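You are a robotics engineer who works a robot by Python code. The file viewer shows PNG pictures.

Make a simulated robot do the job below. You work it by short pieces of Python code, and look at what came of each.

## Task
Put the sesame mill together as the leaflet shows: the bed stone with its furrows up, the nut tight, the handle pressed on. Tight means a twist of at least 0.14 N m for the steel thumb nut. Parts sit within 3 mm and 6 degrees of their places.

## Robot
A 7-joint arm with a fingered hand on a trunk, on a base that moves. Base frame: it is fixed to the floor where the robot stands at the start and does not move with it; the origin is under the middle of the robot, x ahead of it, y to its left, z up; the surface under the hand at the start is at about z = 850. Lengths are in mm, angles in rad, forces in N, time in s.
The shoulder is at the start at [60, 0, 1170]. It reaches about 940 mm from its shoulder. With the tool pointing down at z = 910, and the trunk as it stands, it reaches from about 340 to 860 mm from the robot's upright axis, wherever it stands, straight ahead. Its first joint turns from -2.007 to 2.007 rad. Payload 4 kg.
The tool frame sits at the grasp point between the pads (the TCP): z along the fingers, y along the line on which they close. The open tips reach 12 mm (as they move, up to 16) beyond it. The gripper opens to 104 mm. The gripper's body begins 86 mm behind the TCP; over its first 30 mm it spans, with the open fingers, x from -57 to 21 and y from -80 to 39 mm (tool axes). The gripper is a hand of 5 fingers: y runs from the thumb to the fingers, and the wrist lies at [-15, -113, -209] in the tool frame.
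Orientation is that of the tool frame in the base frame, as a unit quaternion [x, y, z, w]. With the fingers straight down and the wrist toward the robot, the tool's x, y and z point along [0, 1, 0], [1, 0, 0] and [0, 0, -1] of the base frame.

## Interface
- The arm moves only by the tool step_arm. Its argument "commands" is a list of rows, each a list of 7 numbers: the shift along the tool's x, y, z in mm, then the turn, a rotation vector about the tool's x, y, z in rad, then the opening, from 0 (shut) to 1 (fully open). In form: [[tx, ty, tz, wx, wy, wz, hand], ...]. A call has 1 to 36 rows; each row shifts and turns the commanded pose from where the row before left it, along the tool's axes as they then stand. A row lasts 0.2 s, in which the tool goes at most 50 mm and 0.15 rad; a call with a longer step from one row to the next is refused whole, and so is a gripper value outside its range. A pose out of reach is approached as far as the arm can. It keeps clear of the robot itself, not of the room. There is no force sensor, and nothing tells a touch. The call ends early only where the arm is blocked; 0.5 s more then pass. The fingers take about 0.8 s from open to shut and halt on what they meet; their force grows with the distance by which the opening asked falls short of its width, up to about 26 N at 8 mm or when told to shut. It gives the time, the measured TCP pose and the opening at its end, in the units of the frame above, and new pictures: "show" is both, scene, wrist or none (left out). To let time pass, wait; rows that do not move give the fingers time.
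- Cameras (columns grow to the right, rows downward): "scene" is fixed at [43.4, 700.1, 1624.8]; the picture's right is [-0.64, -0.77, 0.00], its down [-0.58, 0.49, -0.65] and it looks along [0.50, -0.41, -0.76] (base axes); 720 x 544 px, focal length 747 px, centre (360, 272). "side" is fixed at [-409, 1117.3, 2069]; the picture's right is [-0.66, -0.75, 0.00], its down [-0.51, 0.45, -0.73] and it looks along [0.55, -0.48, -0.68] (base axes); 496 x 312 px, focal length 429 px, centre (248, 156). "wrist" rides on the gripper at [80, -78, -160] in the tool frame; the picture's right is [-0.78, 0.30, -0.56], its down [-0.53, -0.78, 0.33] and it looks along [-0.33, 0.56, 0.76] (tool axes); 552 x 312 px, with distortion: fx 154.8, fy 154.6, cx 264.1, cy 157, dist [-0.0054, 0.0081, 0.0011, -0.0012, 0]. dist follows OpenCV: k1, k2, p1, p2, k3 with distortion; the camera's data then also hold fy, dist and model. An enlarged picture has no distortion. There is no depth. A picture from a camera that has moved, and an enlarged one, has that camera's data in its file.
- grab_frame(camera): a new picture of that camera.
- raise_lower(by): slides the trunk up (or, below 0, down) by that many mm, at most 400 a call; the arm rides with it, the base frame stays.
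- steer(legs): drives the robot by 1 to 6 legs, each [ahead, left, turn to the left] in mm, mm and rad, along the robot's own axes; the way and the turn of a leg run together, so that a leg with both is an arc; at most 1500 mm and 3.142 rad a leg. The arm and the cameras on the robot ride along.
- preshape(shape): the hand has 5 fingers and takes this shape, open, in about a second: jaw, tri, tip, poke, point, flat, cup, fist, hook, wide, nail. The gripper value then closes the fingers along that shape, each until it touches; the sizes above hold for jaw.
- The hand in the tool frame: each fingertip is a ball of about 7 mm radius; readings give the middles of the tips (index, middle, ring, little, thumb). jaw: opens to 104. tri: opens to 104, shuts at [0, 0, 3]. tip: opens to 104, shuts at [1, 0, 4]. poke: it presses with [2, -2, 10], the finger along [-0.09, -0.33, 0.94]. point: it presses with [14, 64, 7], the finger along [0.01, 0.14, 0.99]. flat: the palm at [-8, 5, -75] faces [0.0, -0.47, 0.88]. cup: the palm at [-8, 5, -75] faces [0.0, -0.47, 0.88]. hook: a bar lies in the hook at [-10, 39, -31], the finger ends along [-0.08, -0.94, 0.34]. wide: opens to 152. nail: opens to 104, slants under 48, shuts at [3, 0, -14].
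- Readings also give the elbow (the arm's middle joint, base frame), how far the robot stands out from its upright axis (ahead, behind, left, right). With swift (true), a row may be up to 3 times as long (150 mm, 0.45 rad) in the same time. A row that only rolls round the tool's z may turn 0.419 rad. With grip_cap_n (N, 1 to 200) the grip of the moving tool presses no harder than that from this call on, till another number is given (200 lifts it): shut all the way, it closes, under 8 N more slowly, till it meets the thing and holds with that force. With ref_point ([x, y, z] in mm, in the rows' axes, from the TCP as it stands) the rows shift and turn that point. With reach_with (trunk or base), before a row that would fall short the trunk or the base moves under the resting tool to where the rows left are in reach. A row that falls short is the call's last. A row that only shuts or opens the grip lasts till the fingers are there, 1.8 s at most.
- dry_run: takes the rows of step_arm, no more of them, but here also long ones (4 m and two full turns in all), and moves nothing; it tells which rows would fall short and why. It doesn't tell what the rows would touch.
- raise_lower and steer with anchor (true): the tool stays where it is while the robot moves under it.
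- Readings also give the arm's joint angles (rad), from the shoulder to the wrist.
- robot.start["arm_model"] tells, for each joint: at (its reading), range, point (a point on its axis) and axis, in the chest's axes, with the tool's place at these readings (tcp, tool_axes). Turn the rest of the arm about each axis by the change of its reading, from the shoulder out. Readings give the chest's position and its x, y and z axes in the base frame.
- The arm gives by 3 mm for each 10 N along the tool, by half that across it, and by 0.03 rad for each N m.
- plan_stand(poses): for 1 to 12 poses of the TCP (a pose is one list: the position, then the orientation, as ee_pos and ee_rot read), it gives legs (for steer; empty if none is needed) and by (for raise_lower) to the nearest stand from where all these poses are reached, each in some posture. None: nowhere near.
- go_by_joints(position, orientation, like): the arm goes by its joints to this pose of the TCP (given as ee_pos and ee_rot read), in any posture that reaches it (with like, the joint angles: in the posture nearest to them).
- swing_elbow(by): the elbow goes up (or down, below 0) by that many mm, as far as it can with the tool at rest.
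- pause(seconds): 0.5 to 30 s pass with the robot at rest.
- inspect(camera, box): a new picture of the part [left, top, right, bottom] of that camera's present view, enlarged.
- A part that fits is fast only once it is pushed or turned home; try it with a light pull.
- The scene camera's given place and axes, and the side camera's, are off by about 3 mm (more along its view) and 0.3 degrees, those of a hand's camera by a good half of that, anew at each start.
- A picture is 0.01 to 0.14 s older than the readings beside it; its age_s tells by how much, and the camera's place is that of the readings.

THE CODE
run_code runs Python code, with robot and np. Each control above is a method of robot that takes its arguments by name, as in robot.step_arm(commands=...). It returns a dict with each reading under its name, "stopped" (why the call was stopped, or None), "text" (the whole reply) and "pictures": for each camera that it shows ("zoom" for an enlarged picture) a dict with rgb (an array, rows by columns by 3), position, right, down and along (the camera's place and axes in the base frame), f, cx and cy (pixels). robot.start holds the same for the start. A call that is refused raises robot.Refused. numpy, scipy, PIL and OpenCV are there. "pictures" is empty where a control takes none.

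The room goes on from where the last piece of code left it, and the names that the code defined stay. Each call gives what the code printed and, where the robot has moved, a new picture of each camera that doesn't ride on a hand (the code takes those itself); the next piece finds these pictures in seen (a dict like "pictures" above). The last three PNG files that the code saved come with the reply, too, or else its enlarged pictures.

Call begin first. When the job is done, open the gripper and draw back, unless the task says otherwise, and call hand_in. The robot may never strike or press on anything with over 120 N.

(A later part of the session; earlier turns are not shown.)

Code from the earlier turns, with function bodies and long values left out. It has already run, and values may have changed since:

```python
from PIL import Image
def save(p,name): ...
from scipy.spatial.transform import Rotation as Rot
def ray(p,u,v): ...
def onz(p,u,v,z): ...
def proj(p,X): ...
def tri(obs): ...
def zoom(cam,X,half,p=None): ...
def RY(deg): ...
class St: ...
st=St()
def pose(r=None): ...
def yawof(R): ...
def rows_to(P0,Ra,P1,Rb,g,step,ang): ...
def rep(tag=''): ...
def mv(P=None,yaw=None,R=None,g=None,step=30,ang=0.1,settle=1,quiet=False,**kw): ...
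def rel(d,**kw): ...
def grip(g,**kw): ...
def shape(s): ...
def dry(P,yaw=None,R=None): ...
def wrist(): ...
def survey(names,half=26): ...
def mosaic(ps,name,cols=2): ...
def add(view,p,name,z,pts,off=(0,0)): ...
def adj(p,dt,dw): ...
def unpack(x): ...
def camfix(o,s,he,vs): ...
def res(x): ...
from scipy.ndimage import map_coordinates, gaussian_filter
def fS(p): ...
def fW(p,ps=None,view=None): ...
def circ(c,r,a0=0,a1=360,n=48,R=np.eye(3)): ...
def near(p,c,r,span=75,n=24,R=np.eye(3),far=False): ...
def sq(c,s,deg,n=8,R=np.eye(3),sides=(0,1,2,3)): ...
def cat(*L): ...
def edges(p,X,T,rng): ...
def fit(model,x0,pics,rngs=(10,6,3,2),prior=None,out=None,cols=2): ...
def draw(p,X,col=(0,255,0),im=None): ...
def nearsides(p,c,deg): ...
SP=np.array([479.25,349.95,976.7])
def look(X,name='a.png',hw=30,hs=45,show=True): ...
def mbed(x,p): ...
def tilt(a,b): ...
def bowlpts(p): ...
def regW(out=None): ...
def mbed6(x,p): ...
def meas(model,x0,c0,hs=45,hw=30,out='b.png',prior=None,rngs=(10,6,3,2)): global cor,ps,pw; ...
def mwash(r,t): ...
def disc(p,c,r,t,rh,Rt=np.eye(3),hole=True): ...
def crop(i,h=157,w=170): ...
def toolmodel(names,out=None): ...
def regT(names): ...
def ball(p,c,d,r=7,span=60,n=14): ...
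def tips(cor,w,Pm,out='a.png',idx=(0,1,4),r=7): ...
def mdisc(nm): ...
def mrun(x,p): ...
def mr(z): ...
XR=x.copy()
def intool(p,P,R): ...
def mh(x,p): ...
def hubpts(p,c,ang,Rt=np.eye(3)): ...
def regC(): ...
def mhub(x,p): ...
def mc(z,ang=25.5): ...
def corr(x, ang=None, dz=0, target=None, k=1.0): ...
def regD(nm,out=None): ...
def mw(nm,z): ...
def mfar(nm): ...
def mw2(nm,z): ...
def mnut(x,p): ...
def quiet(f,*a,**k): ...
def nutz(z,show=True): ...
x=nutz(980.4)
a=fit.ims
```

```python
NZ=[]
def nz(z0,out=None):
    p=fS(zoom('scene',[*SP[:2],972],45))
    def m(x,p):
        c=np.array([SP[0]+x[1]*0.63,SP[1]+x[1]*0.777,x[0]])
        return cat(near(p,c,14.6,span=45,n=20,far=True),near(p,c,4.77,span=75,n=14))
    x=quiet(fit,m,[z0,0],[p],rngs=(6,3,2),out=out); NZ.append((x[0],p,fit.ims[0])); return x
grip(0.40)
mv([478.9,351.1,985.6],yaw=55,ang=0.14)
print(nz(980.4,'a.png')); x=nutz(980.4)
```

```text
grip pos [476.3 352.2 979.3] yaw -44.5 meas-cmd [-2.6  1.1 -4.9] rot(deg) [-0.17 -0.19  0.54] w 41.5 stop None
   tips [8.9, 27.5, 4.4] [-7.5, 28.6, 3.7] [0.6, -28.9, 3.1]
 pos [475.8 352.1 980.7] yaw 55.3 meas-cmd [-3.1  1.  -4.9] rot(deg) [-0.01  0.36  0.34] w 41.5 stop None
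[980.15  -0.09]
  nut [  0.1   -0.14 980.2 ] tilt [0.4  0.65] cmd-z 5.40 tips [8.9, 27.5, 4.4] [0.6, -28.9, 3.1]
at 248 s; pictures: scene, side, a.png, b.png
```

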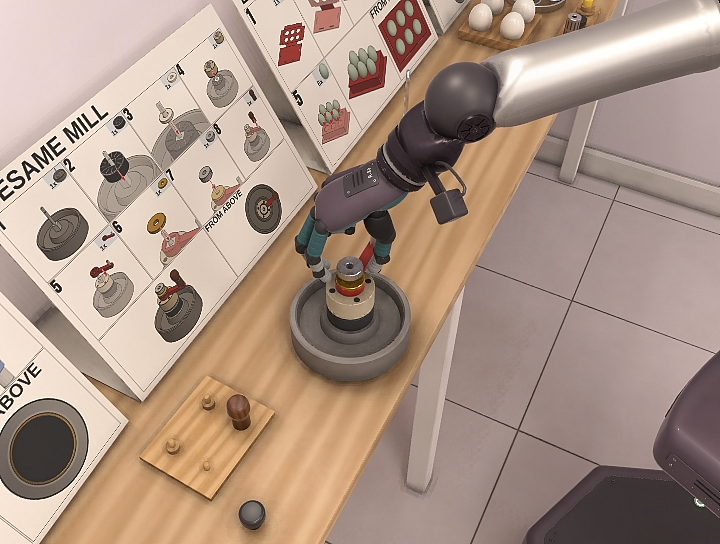

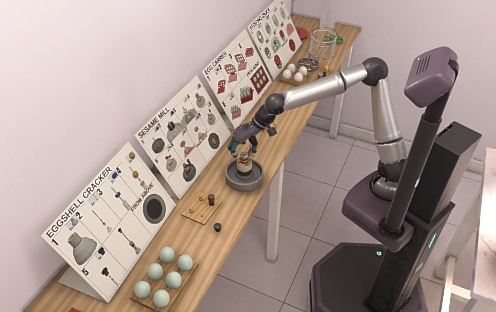

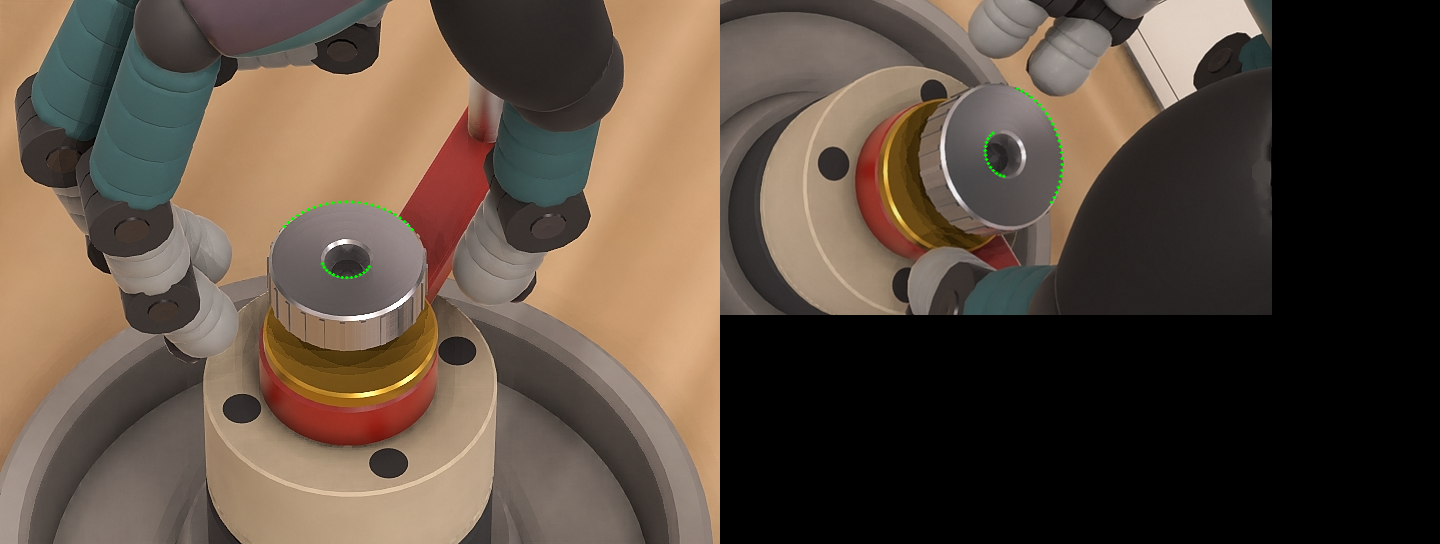

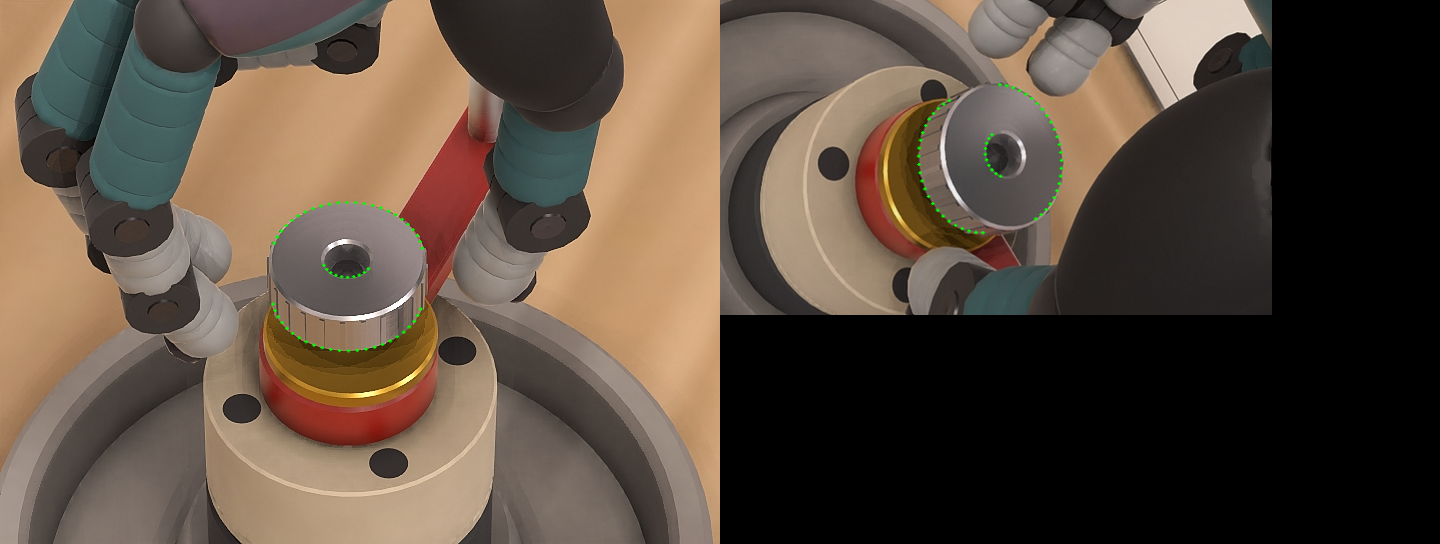

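```python
def centre(zn,out='c.png'):
    cor,w=quiet(regW)
    Pm=np.array([*SP[:2],zn])+st.R@[0,0,0]+(st.P-np.array([478.9,351.1,zn+5.5]))
    X=quiet(tips,cor,w,Pm,out)
    D=np.array([st.R.T@(X[i]-[*SP[:2],zn]) for i in range(3)])
    print('  tips vs nut top',D.ravel()); return D
def pinpos():
    p=fS(zoom('scene',[*SP[:2],945],55)); return p
def stroke(z,y0=110,y1=-40,cap=12,dz=0.8,ang=0.09):
    mv([*CC,z+5.5],yaw=y0,ang=0.14,quiet=True)
    quiet(grip,0.0,grip_cap_n=cap)
    mv([*CC,z+5.5-dz],yaw=y1,ang=ang)
    print('  tips',st.r['fingertips'][0],st.r['fingertips'][1],st.r['fingertips'][4])
    quiet(grip,0.40)
    mv([*CC,z+5.5-dz],yaw=55,ang=0.14,quiet=True)
    x=nz(z-dz); print('  nut z %.2f side %.2f, drop %.2f'%(x[0],x[1],z-x[0])); return x[0]
CC=[478.9,351.1]
D=centre(980.2)
zn=980.15
zn=stroke(zn); zn=stroke(zn)
mosaic([n[2] for n in NZ[-2:]],'a.png')
D=centre(zn)
```

```text
tips vs nut top [  8.95  28.44   5.52  -8.54  28.72   5.54  -0.05 -27.44   5.11]
 pos [478.4 350.6 979.6] yaw -39.7 meas-cmd [-0.5  -0.5  -5.25] rot(deg) [-0.1   0.21  0.31] w 21.9 stop None
  tips [9.3, 16.4, 4.0] [-8.8, 17.0, 3.7] [0.2, -19.6, 4.0]
  nut z 979.65 side -0.07, drop 0.50
 pos [477.4 351.4 981.5] yaw -39.9 meas-cmd [-1.5   0.3  -2.85] rot(deg) [-0.06 -0.15  0.05] w 21.6 stop None
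  tips [7.8, 16.9, 3.4] [-8.8, 16.8, 3.7] [-0.4, -20.0, 3.2]
  nut z 979.13 side -0.09, drop 0.53
  tips vs nut top [  8.87  28.15   3.85  -7.97  28.48   4.49   0.38 -27.62   3.67]
at 278 s; pictures: scene, side, a.png, c.png
```

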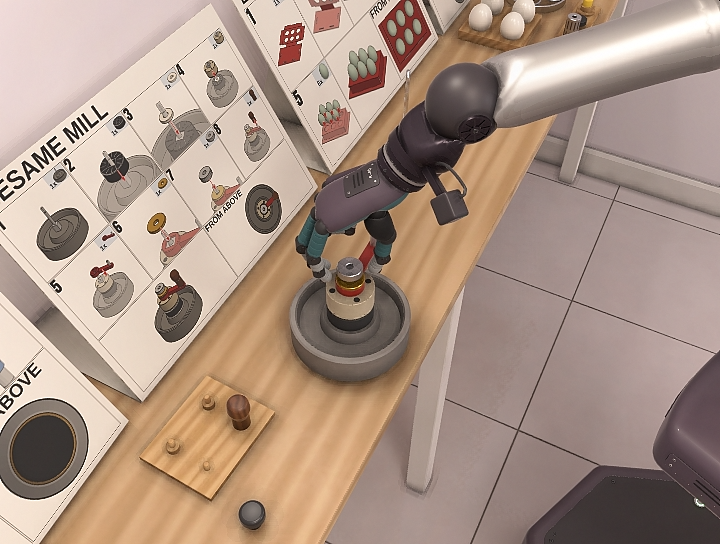

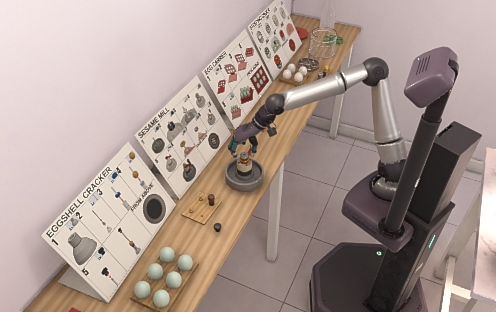

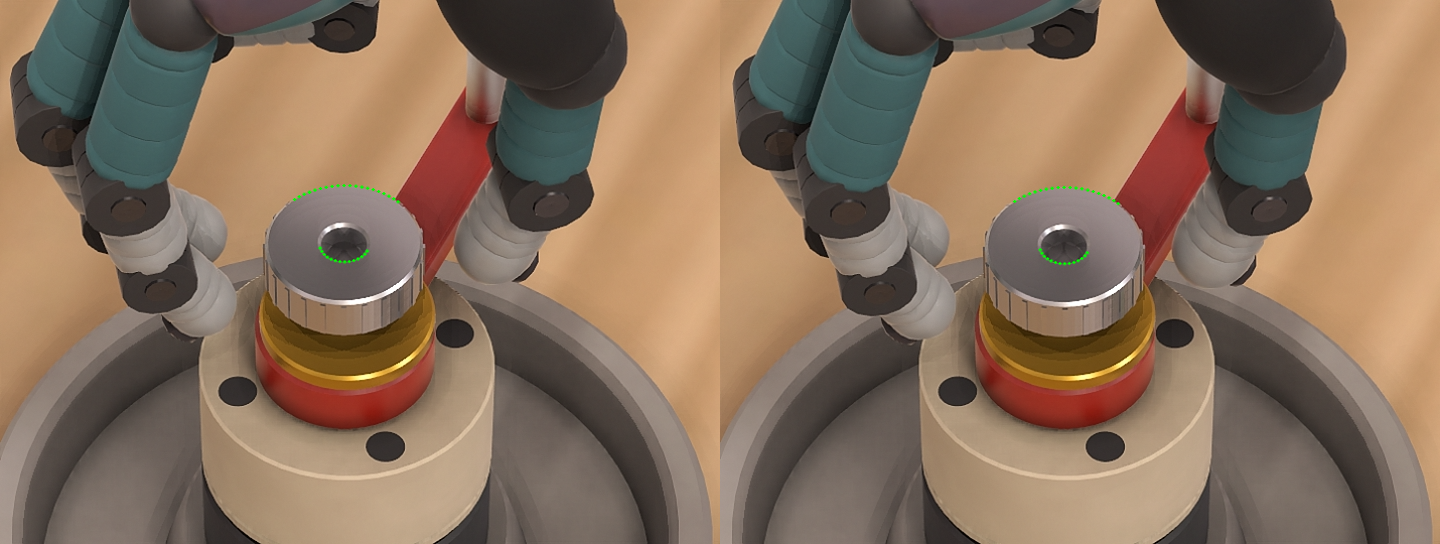

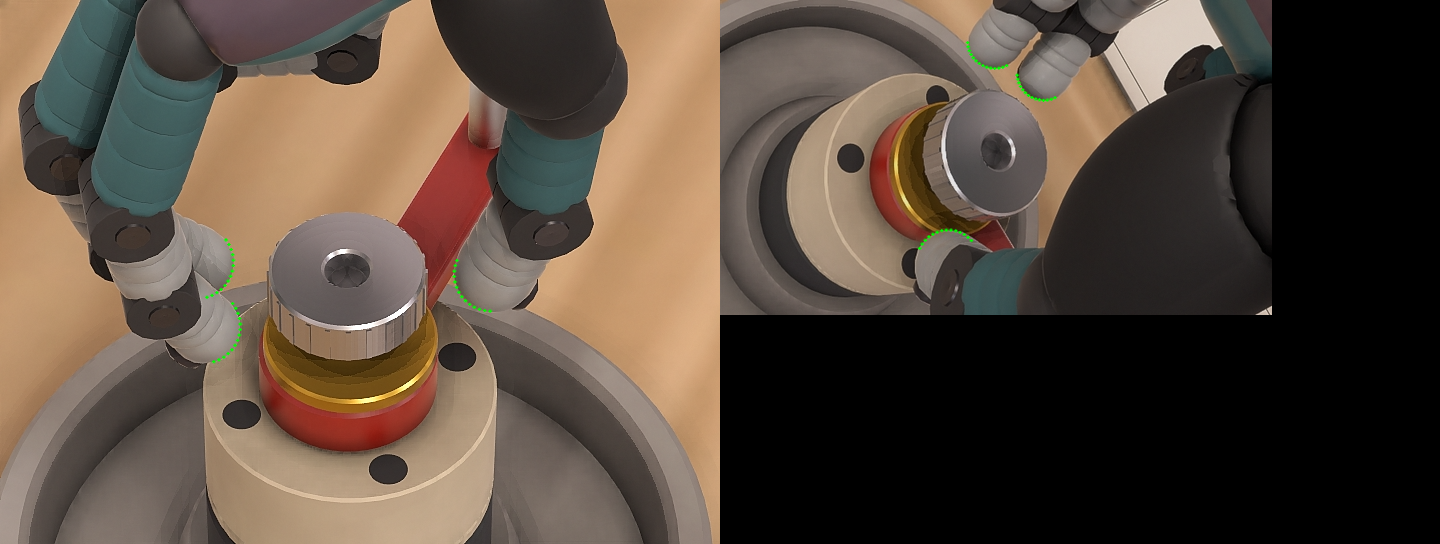

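```python
def runang():
    p=NZ[-1][1]
    def m(x,p):
        L=[]
        for k in (0,1,2):
            a=np.radians(x[0]+45+90*k+45*0+0)+np.radians(0)
            L.append(circ([XR[0]+23*np.cos(a)+x[1],XR[1]+23*np.sin(a)+x[2],943.3],3.6,n=12))
        return cat(*L)
    return quiet(fit,m,[RA[-1],0,0],[p],rngs=(10,5,3),prior=[50,.5,.5])
RA=[25.5]
print('runner angle',runang()); save({'rgb':fit.ims[0]},'b.png')
for k in range(5):
    z0=zn; zn=stroke(zn-0.4,dz=0.55); a=runang(); RA.append(a[0]); print('  true drop %.2f'%(z0-zn),'runner angle',a)
    if z0-zn<0.4 or abs(RA[-1]-RA[-2])>2: break
mosaic([n[2] for n in NZ[-2:]],'a.png')
D=centre(zn)
```

```text
runner angle [24.71  0.62 -0.41]
 pos [477.  351.6 981.9] yaw -39.6 meas-cmd [-1.9   0.5  -1.78] rot(deg) [-0.1   0.21  0.41] w 20.6 stop None
  tips [7.8, 17.1, 3.8] [-8.4, 16.7, 4.5] [0.3, -20.4, 3.2]
  nut z 978.56 side -0.08, drop 0.16
  true drop 0.56 runner angle [24.67  0.61 -0.41]
 pos [477.  351.9 981.8] yaw -39.8 meas-cmd [-1.9   0.8  -1.31] rot(deg) [-0.06 -0.41  0.16] w 20.0 stop None
  tips [8.8, 16.9, 4.2] [-10.4, 16.2, 3.4] [-0.4, -20.5, 2.8]
  nut z 978.06 side -0.07, drop 0.10
  true drop 0.50 runner angle [24.64  0.61 -0.39]
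 pos [478.2 351.9 980.8] yaw -39.4 meas-cmd [-0.7   0.8  -1.81] rot(deg) [ 0.05 -0.1   0.57] w 20.8 stop None
  tips [9.4, 16.5, 4.3] [-8.4, 16.9, 3.9] [0.3, -20.1, 2.5]
  nut z 977.58 side 0.02, drop 0.08
  true drop 0.48 runner angle [24.52  0.6  -0.39]
 pos [477.7 352.  980.8] yaw -39.6 meas-cmd [-1.2   0.9  -1.33] rot(deg) [ 0.1  -0.21  0.41] w 21.8 stop None
  tips [7.0, 17.2, 4.0] [-9.3, 17.5, 3.3] [0.6, -19.9, 3.0]
  nut z 977.02 side -0.01, drop 0.16
  true drop 0.56 runner angle [24.58  0.64 -0.37]
 pos [477.9 351.6 981.2] yaw -39.4 meas-cmd [-1.    0.5  -0.37] rot(deg) [ 0.15 -0.06  0.57] w 21.9 stop None
  tips [8.6, 17.0, 4.0] [-7.8, 17.6, 4.1] [0.2, -20.2, 2.6]
  nut z 976.49 side 0.04, drop 0.13
  true drop 0.53 runner angle [24.53  0.69 -0.34]
  tips vs nut top [  8.33  28.05   8.36  -8.19  29.42   0.65  -0.44 -27.72   0.62]
at 353 s; pictures: scene, side, b.png, a.png, c.png
```

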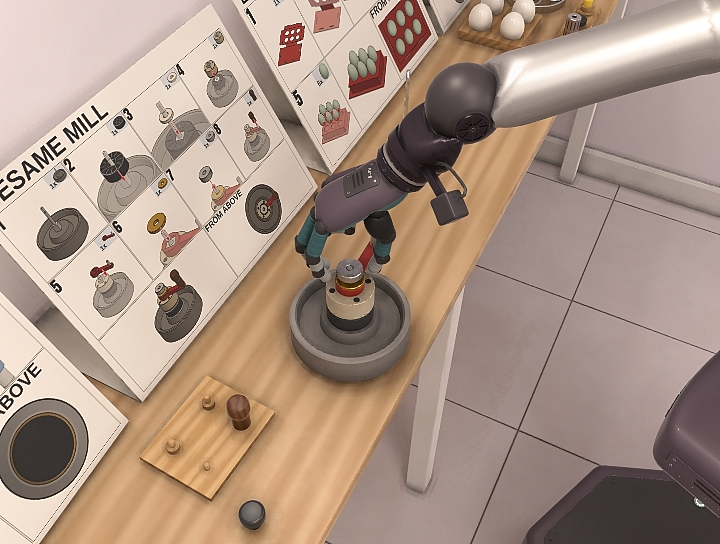

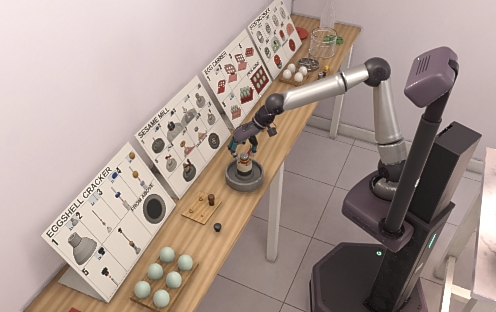

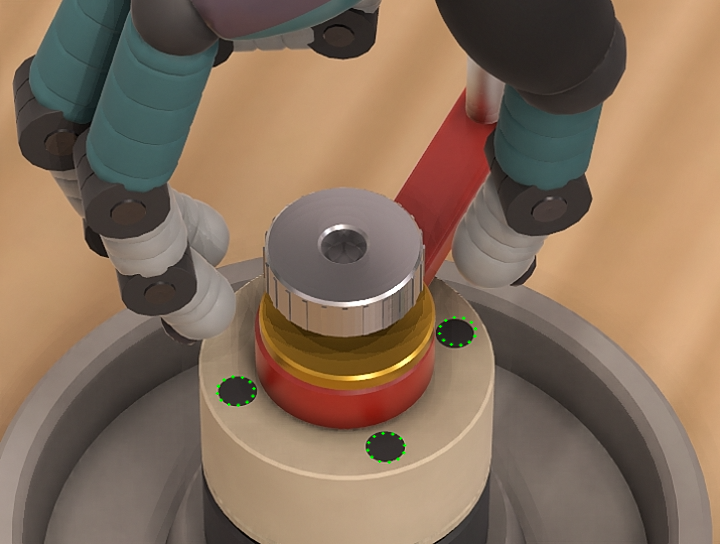

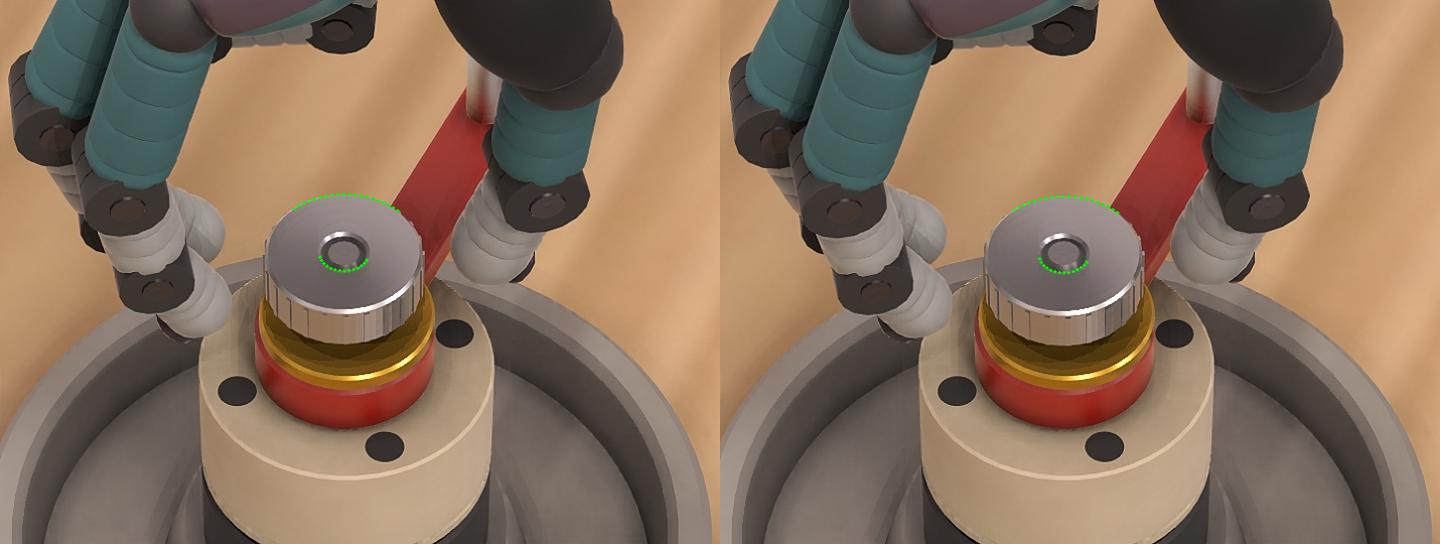

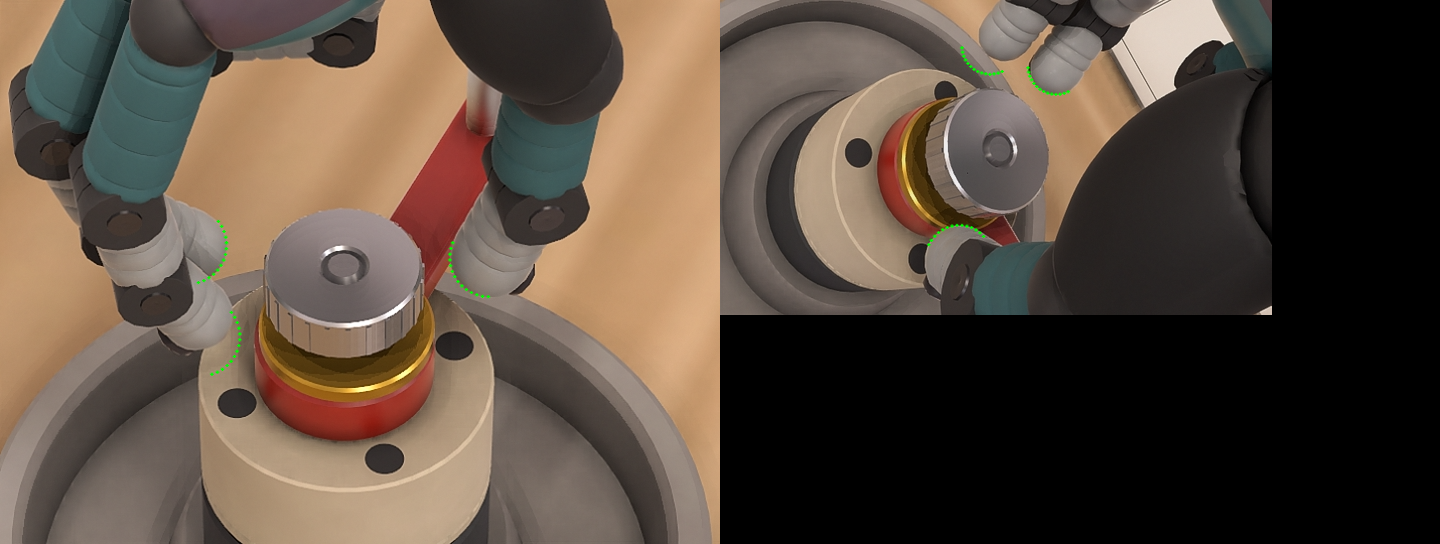

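```python
print(pose()[0],st.P)
st.P=st.P+[0,0,4.2]
mv([*CC,zn+5.3],step=1.5)
D=centre(zn)
def stroke(z,y0=110,y1=-40,cap=12,dz=0.55,ang=0.09):
    mv([*CC,z+5.3],yaw=y0,ang=0.14,quiet=True)
    quiet(grip,0.0,grip_cap_n=cap)
    mv([*CC,z+5.3-dz],yaw=y1,ang=ang)
    print('  tips',st.r['fingertips'][0],st.r['fingertips'][1],st.r['fingertips'][4])
    quiet(grip,0.40); z1=pose()[0][2]
    mv([*CC,z+5.3-dz],yaw=55,ang=0.14,quiet=True); z2=pose()[0][2]
    st.P[2]+=np.clip(0.7*((z1+z2)/2-(z-dz+0.5)),-1,1)
    x=nz(z-dz); a=runang(); RA.append(a[0])
    print('  nut z %.2f side %.2f, drop %.2f'%(x[0],x[1],z-x[0]),'hand z',z1,z2,'runner',a); return x[0]
for k in range(2):
    z0=zn; zn=stroke(zn)
    if z0-zn<0.4 or abs(RA[-1]-RA[-2])>2: break
mosaic([n[2] for n in NZ[-2:]],'a.png')
```

```text
[477.5 353.2 982.6] [478.9  351.1  981.57]
 pos [477.1 352.2 977.7] yaw 55.6 meas-cmd [-1.8   1.1  -4.09] rot(deg) [-0.36 -0.01  0.56] w 42.5 stop None
  tips vs nut top [  8.69  28.6    4.41  -8.61  28.71   4.57  -0.34 -27.6    3.72]
 pos [476.5 352.4 978.2] yaw -39.2 meas-cmd [-2.4   1.3  -3.04] rot(deg) [0.01 0.26 0.77] w 21.3 stop None
  tips [7.7, 18.3, 4.2] [-10.1, 17.7, 4.0] [-0.2, -18.8, 2.8]
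  nut z 975.92 side 0.11, drop 0.57 hand z 978.4 978.5 runner [24.46  0.66 -0.31]
 pos [476.6 353.2 976.9] yaw -38.9 meas-cmd [-2.3   2.1  -3.77] rot(deg) [0.   0.   1.08] w 21.7 stop None
  tips [7.3, 18.4, 3.2] [-8.9, 18.2, 4.0] [0.2, -19.4, 3.0]
  nut z 975.50 side 0.16, drop 0.42 hand z 975.4 976.3 runner [24.36  0.67 -0.31]
at 383 s; pictures: scene, side, c.png, a.png
```

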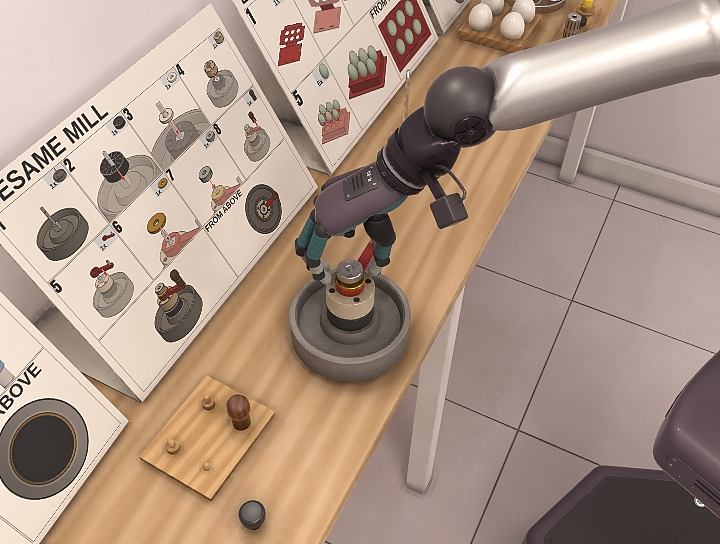

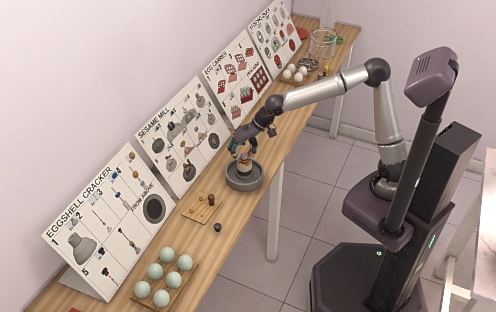

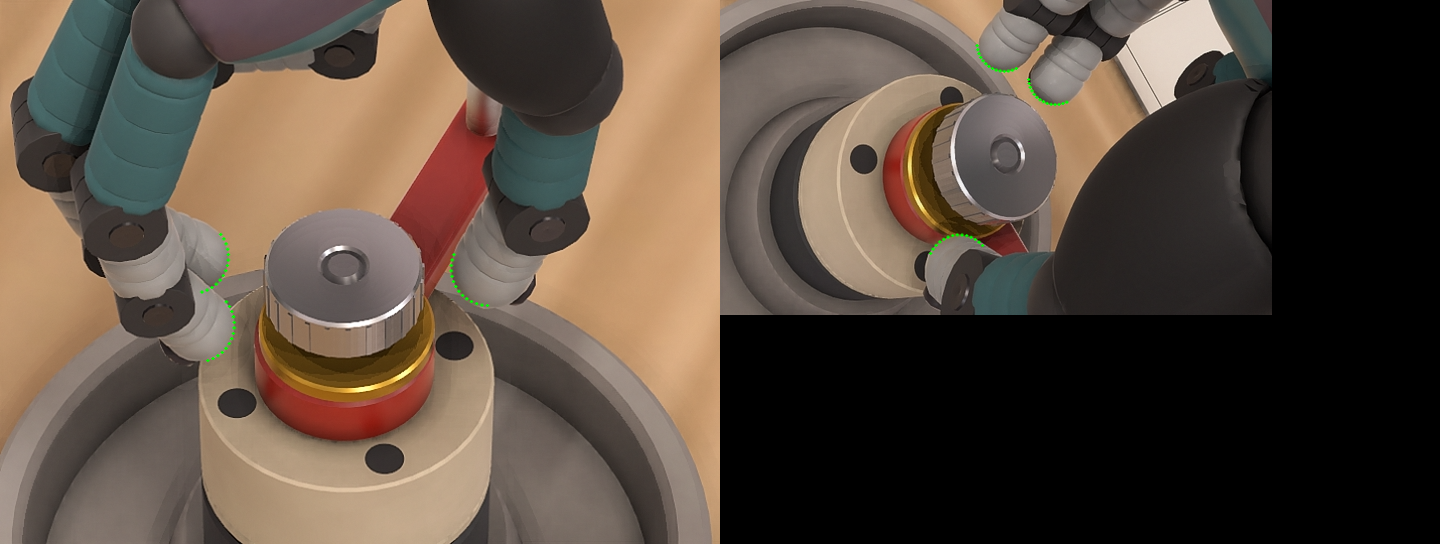

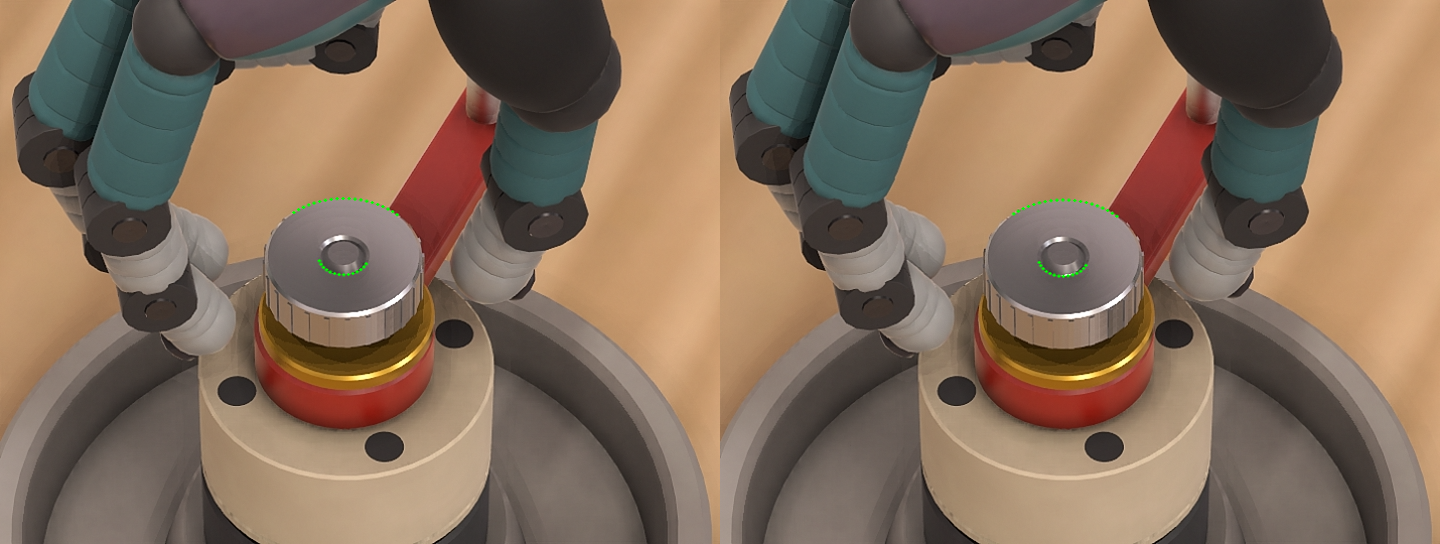

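```python
def strip(p,z,c=None):
    c=SP[:2]+0.16*np.array([0.63,0.777]) if c is None else c
    a=np.radians(np.arange(141-55,141+55,0.25)); zs=np.linspace(z+0.5,z-10,42)
    X=np.stack([np.broadcast_to(c[0]+15.2*np.cos(a),(42,len(a))),np.broadcast_to(c[1]+15.2*np.sin(a),(42,len(a))),np.broadcast_to(zs[:,None],(42,len(a)))],-1)
    U=proj(p,X.reshape(-1,3)).reshape(42,len(a),2)
    im=np.stack([map_coordinates(p['rgb'][...,k].astype(float),[U[...,1],U[...,0]],order=1) for k in range(3)],-1)
    return im.astype(np.uint8)
def holes(p):
    def m(x,p):
        return cat(*[circ([XR[0]+23*np.cos(np.radians(x[0]+45+90*k))+x[1],XR[1]+23*np.sin(np.radians(x[0]+45+90*k))+x[2],943.3],3.6,n=12) for k in (1,2)])
    return quiet(fit,m,[RA[-1],0.6,-0.3],[p],rngs=(10,5,3),prior=[50,.3,.3])
def snap():
    p=fS(zoom('scene',[*SP[:2],968],45)); a=holes(p); RA.append(a[0])
    P,R=pose(); e=np.degrees(Rot.from_matrix(R@st.R.T).as_rotvec())[2]
    print('cmd yaw %.0f lag %.2f runner %.2f'%(yawof(st.R),e,a[0]),a[1:],'tips',st.r['fingertips'][0],st.r['fingertips'][1],st.r['fingertips'][4])
    return p
mv([*CC,zn+5.3],yaw=70); PS=[snap()]
quiet(grip,0.0,grip_cap_n=12); PS.append(snap())
for yw in range(65,29,-5):
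    mv(yaw=yw,ang=0.045,quiet=True); PS.append(snap())
    if abs(RA[-1]-24.4)>3: break
Image.fromarray(np.concatenate([strip(p,zn) for p in PS],0)).resize((880,84*len(PS))).save('a.png')
mosaic([PS[1],PS[-1]],'b.png')
```

```text
pos [477.6 351.9 976.5] yaw 70.5 meas-cmd [-1.3  0.8 -4.3] rot(deg) [-0.27 -0.19  0.55] w 42.6 stop None
cmd yaw 70 lag 0.55 runner 24.38 [ 0.91 -0.22] tips [9.0, 27.8, 3.8] [-7.9, 27.9, 3.6] [0.1, -29.4, 3.3]
cmd yaw 70 lag 0.42 runner 24.31 [ 0.91 -0.24] tips [9.6, 17.6, 4.0] [-9.0, 18.3, 3.8] [0.8, -20.2, 3.1]
cmd yaw 65 lag 0.87 runner 24.40 [ 0.95 -0.19] tips [9.7, 16.4, 3.8] [-7.7, 17.9, 3.8] [-0.2, -20.1, 2.5]
cmd yaw 60 lag 0.71 runner 24.33 [ 0.92 -0.24] tips [9.7, 16.4, 3.8] [-9.9, 16.9, 4.3] [-0.4, -19.9, 3.3]
cmd yaw 55 lag 1.03 runner 24.42 [ 0.94 -0.21] tips [8.8, 16.0, 3.0] [-8.1, 18.3, 4.4] [-1.6, -19.6, 3.4]
cmd yaw 50 lag 1.10 runner 24.38 [ 0.95 -0.21] tips [8.8, 16.0, 3.0] [-9.0, 17.2, 4.2] [-1.6, -19.9, 3.1]
cmd yaw 45 lag 1.31 runner 24.28 [ 0.93 -0.25] tips [8.8, 16.0, 3.0] [-9.0, 17.2, 4.2] [-1.6, -19.9, 3.1]
cmd yaw 40 lag 1.48 runner 24.31 [ 0.96 -0.28] tips [8.8, 16.0, 3.0] [-9.0, 17.2, 4.2] [1.1, -20.3, 3.6]
cmd yaw 35 lag 1.00 runner 24.77 [ 1.07 -0.39] tips [8.3, 14.7, 2.4] [-7.4, 18.3, 4.4] [5.1, -18.9, 2.8]
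cmd yaw 30 lag 0.92 runner 24.47 [ 0.97 -0.34] tips [8.3, 14.7, 2.4] [-7.4, 18.3, 4.4] [2.1, -20.1, 2.8]
at 394 s; pictures: scene, side, a.png, b.png
```

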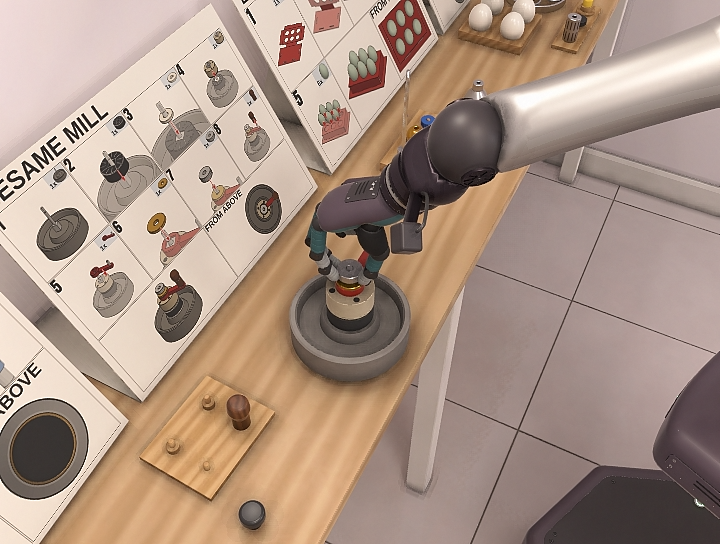

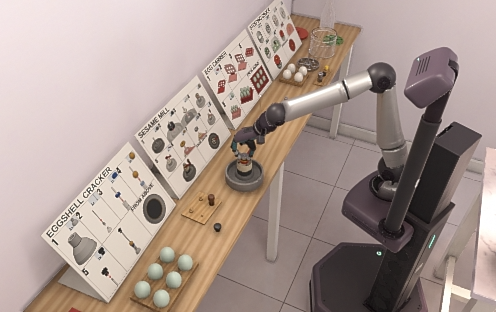

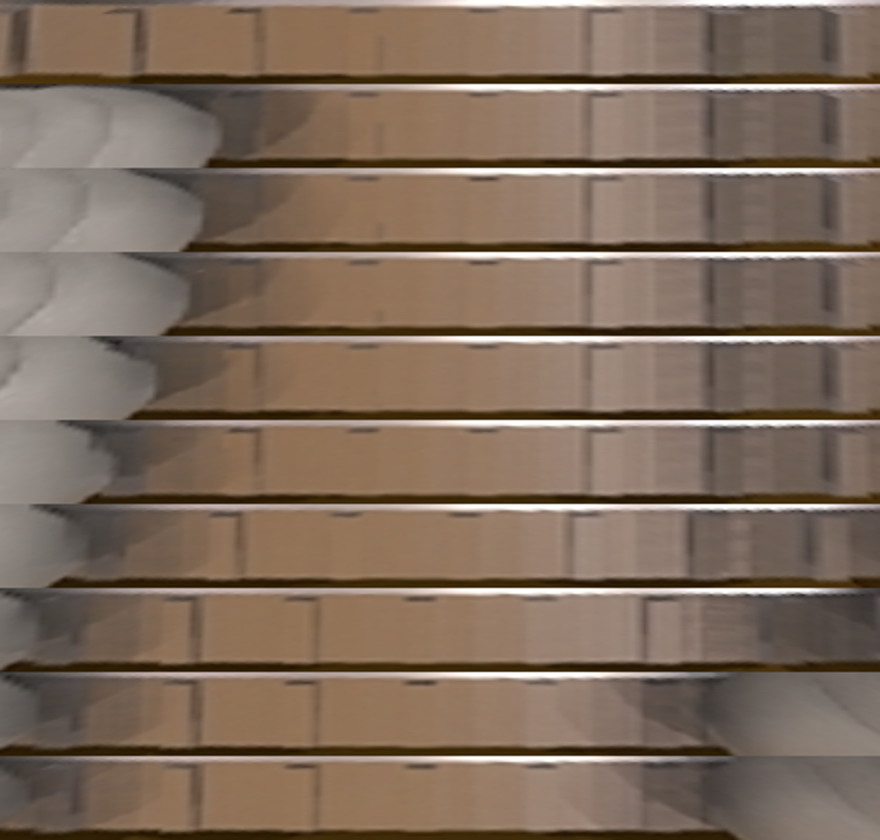

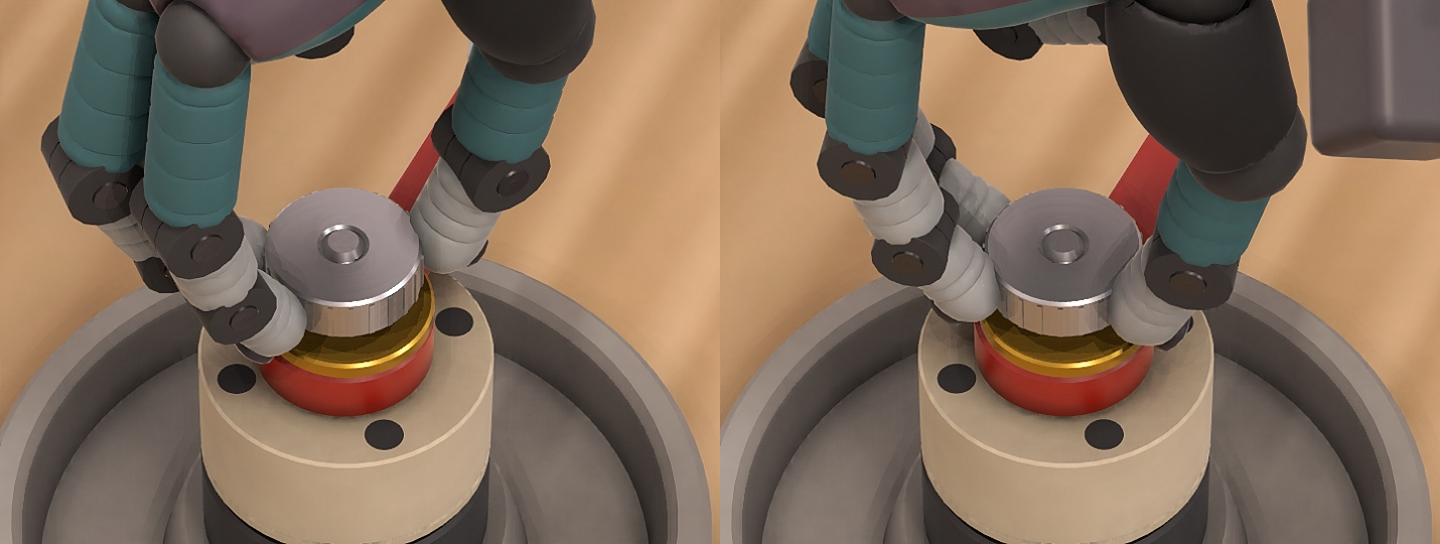

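```python
quiet(grip,0.40)
mv(yaw=30); 
P,R=pose(); st.P[2]+=np.clip(P[2]-(zn+0.3),-1.5,1.5)*0.7
mv([*CC,zn+5.3],yaw=75); PS=[snap()]
mv(yaw=70,quiet=True); PS.append(snap())
quiet(grip,0.0,grip_cap_n=16); PS.append(snap())
for yw in range(65,39,-5):
    mv(yaw=yw,ang=0.045,quiet=True); PS.append(snap())
    if abs(RA[-1]-24.4)>2.5: break
quiet(grip,0.40); PS.append(snap())
mv(yaw=yw-5,quiet=True); PS.append(snap())
Image.fromarray(np.concatenate([strip(p,zn) for p in PS],0)).resize((880,84*len(PS))).save('a.png')
mosaic([PS[2],PS[-3]],'b.png')
```

```text
pos [478.4 352.  976.5] yaw 30.7 meas-cmd [-0.5  0.9 -4.3] rot(deg) [-0.06 -0.1   0.67] w 42.6 stop None
 pos [477.5 351.8 976.1] yaw 75.6 meas-cmd [-1.4  0.7 -4.7] rot(deg) [-0.21  0.14  0.64] w 42.6 stop None
cmd yaw 75 lag 0.64 runner 24.35 [ 0.98 -0.22] tips [9.4, 27.0, 4.5] [-9.0, 27.6, 4.4] [0.0, -28.9, 3.6]
cmd yaw 70 lag 0.89 runner 24.32 [ 0.97 -0.26] tips [9.4, 27.0, 4.5] [-9.0, 27.6, 4.4] [0.0, -28.9, 3.6]
cmd yaw 70 lag 0.89 runner 24.41 [ 0.97 -0.23] tips [8.7, 17.3, 3.8] [-8.4, 17.2, 3.9] [0.8, -19.9, 2.7]
cmd yaw 65 lag 1.21 runner 24.29 [ 0.96 -0.25] tips [8.7, 17.3, 3.8] [-8.4, 17.2, 3.9] [-1.1, -19.2, 3.7]
cmd yaw 60 lag 0.93 runner 24.36 [ 0.98 -0.22] tips [8.7, 17.3, 3.8] [-8.4, 17.2, 3.9] [-2.7, -19.3, 2.7]
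cmd yaw 55 lag 1.17 runner 24.29 [ 0.97 -0.24] tips [9.5, 16.8, 4.4] [-9.2, 15.8, 3.7] [-2.7, -19.3, 2.7]
cmd yaw 50 lag 1.21 runner 24.43 [ 0.99 -0.2 ] tips [9.8, 15.6, 2.5] [-9.2, 15.8, 3.7] [1.2, -19.5, 2.6]
cmd yaw 45 lag 1.21 runner 24.40 [ 1.   -0.23] tips [8.7, 14.9, 3.0] [-9.9, 17.3, 4.1] [-0.3, -19.8, 3.1]
cmd yaw 40 lag 1.23 runner 24.46 [ 1.05 -0.21] tips [9.5, 14.9, 3.7] [-9.0, 16.6, 3.8] [-1.6, -20.5, 3.6]
cmd yaw 40 lag 0.71 runner 24.35 [ 0.99 -0.25] tips [9.5, 28.3, 4.2] [-8.5, 28.2, 4.0] [0.1, -28.7, 3.6]
cmd yaw 35 lag 0.74 runner 24.23 [ 0.99 -0.3 ] tips [9.5, 28.3, 4.2] [-8.5, 28.2, 4.0] [0.1, -28.7, 3.6]
at 409 s; pictures: scene, side, a.png, b.png
```

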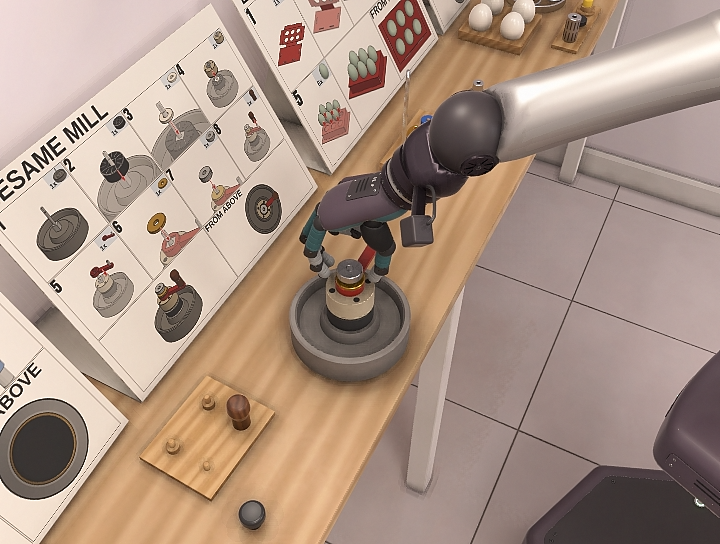

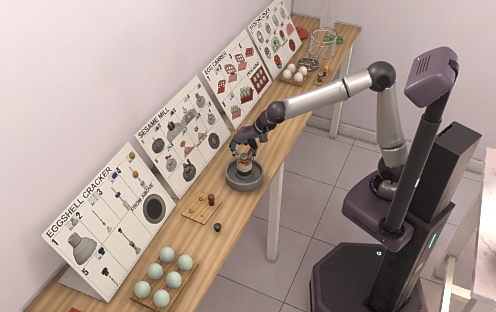

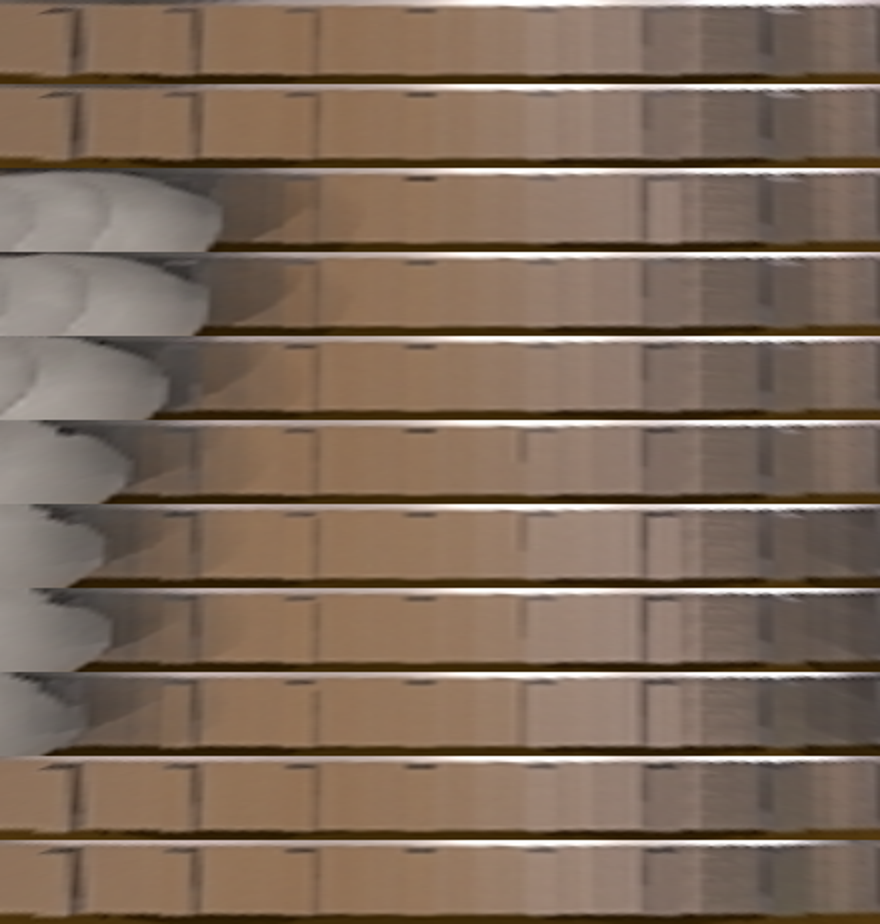

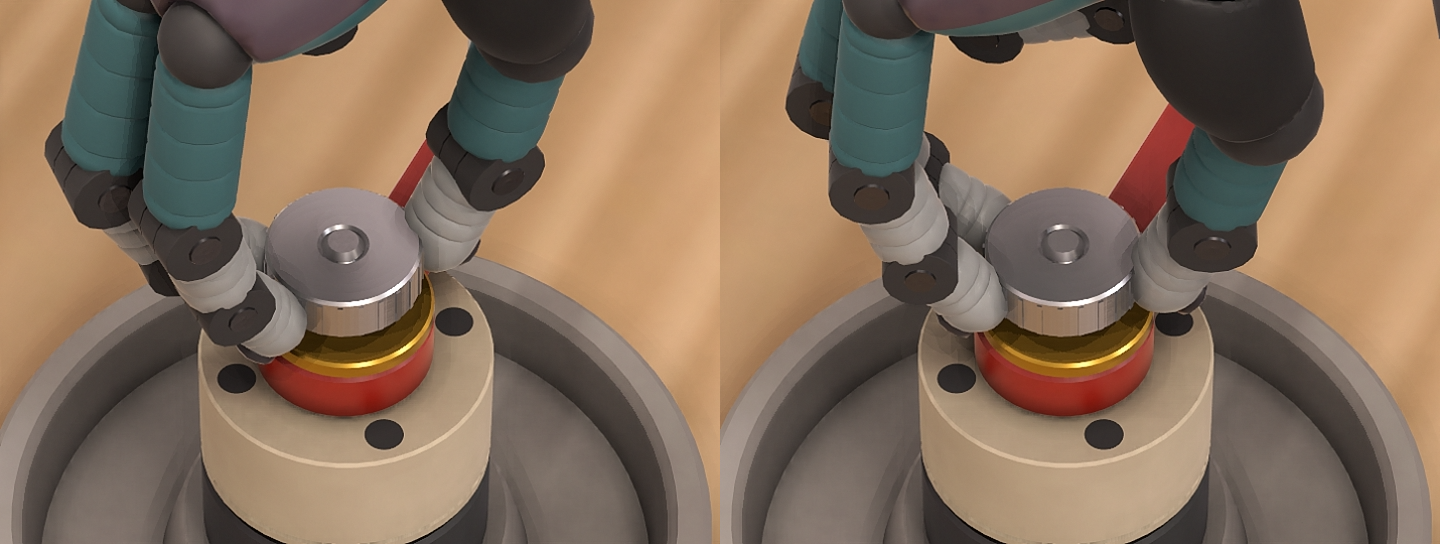

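```python
rel([0,0,55],step=10)
# re-base my tracked pose on the readings
P,R=pose(); st.R=Rot.from_euler('z',0.7,degrees=True).as_matrix()@st.R
a=np.radians(24.3-90); PIN=np.array([479.9+66.2*np.cos(a),349.4+66.2*np.sin(a),971.3]); print(PIN)
mv([PIN[0]+5,PIN[1]-25,1040],yaw=62)
cor,w=regW('c.png')
ps=fS(zoom('scene',PIN-[0,0,8],45)); pw=cor(zoom('wrist',PIN-[0,0,8],26,w))
def cyl(p,c,r,z0,z1,n=8,Rt=np.eye(3)):
    c=np.array(c,float); ax=Rt@[0,0,1.]; d=p['position']-c; e=np.cross(ax,d); e/=np.linalg.norm(e)
    X=[c+s*e*r+ax*z for s in(-1,1) for z in np.linspace(z0,z1,n)]
    return np.array(X),np.tile(ax,(len(X),1))
def mpin(x,p):
    return cat(cyl(p,x[:3],x[3],-17,-4),near(p,x[:3],x[4],span=50,n=8,far=True),near(p,[x[0],x[1],x[5]],x[3],span=60,n=8))
xp=fit(mpin,[*PIN,3.8,2.8,951.5],[ps,pw],out='a.png',rngs=(10,6,3,2))
mosaic([ps,pw],'b.png')
```

```text
pos [ 477.8  352.9 1031.1] yaw 35.7 meas-cmd [-1.1  1.8 -4.7] rot(deg) [-0.25  0.26  0.74] w 43.1 stop None
[507.14 289.07 971.3 ]
 pos [ 510.9  264.5 1034.7] yaw 62.1 meas-cmd [-1.24  0.43 -5.3 ] rot(deg) [-0.11  0.03  0.12] w 43.1 stop None
  fit [ 0.71  1.88  1.1   0.15  0.02 -0.11] med res 0.19 n 140
  fit [507.77 289.44 970.47   3.98   3.75 951.12] med res 0.24 n 64
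at 413 s; pictures: scene, side, c.png, a.png, b.png
```

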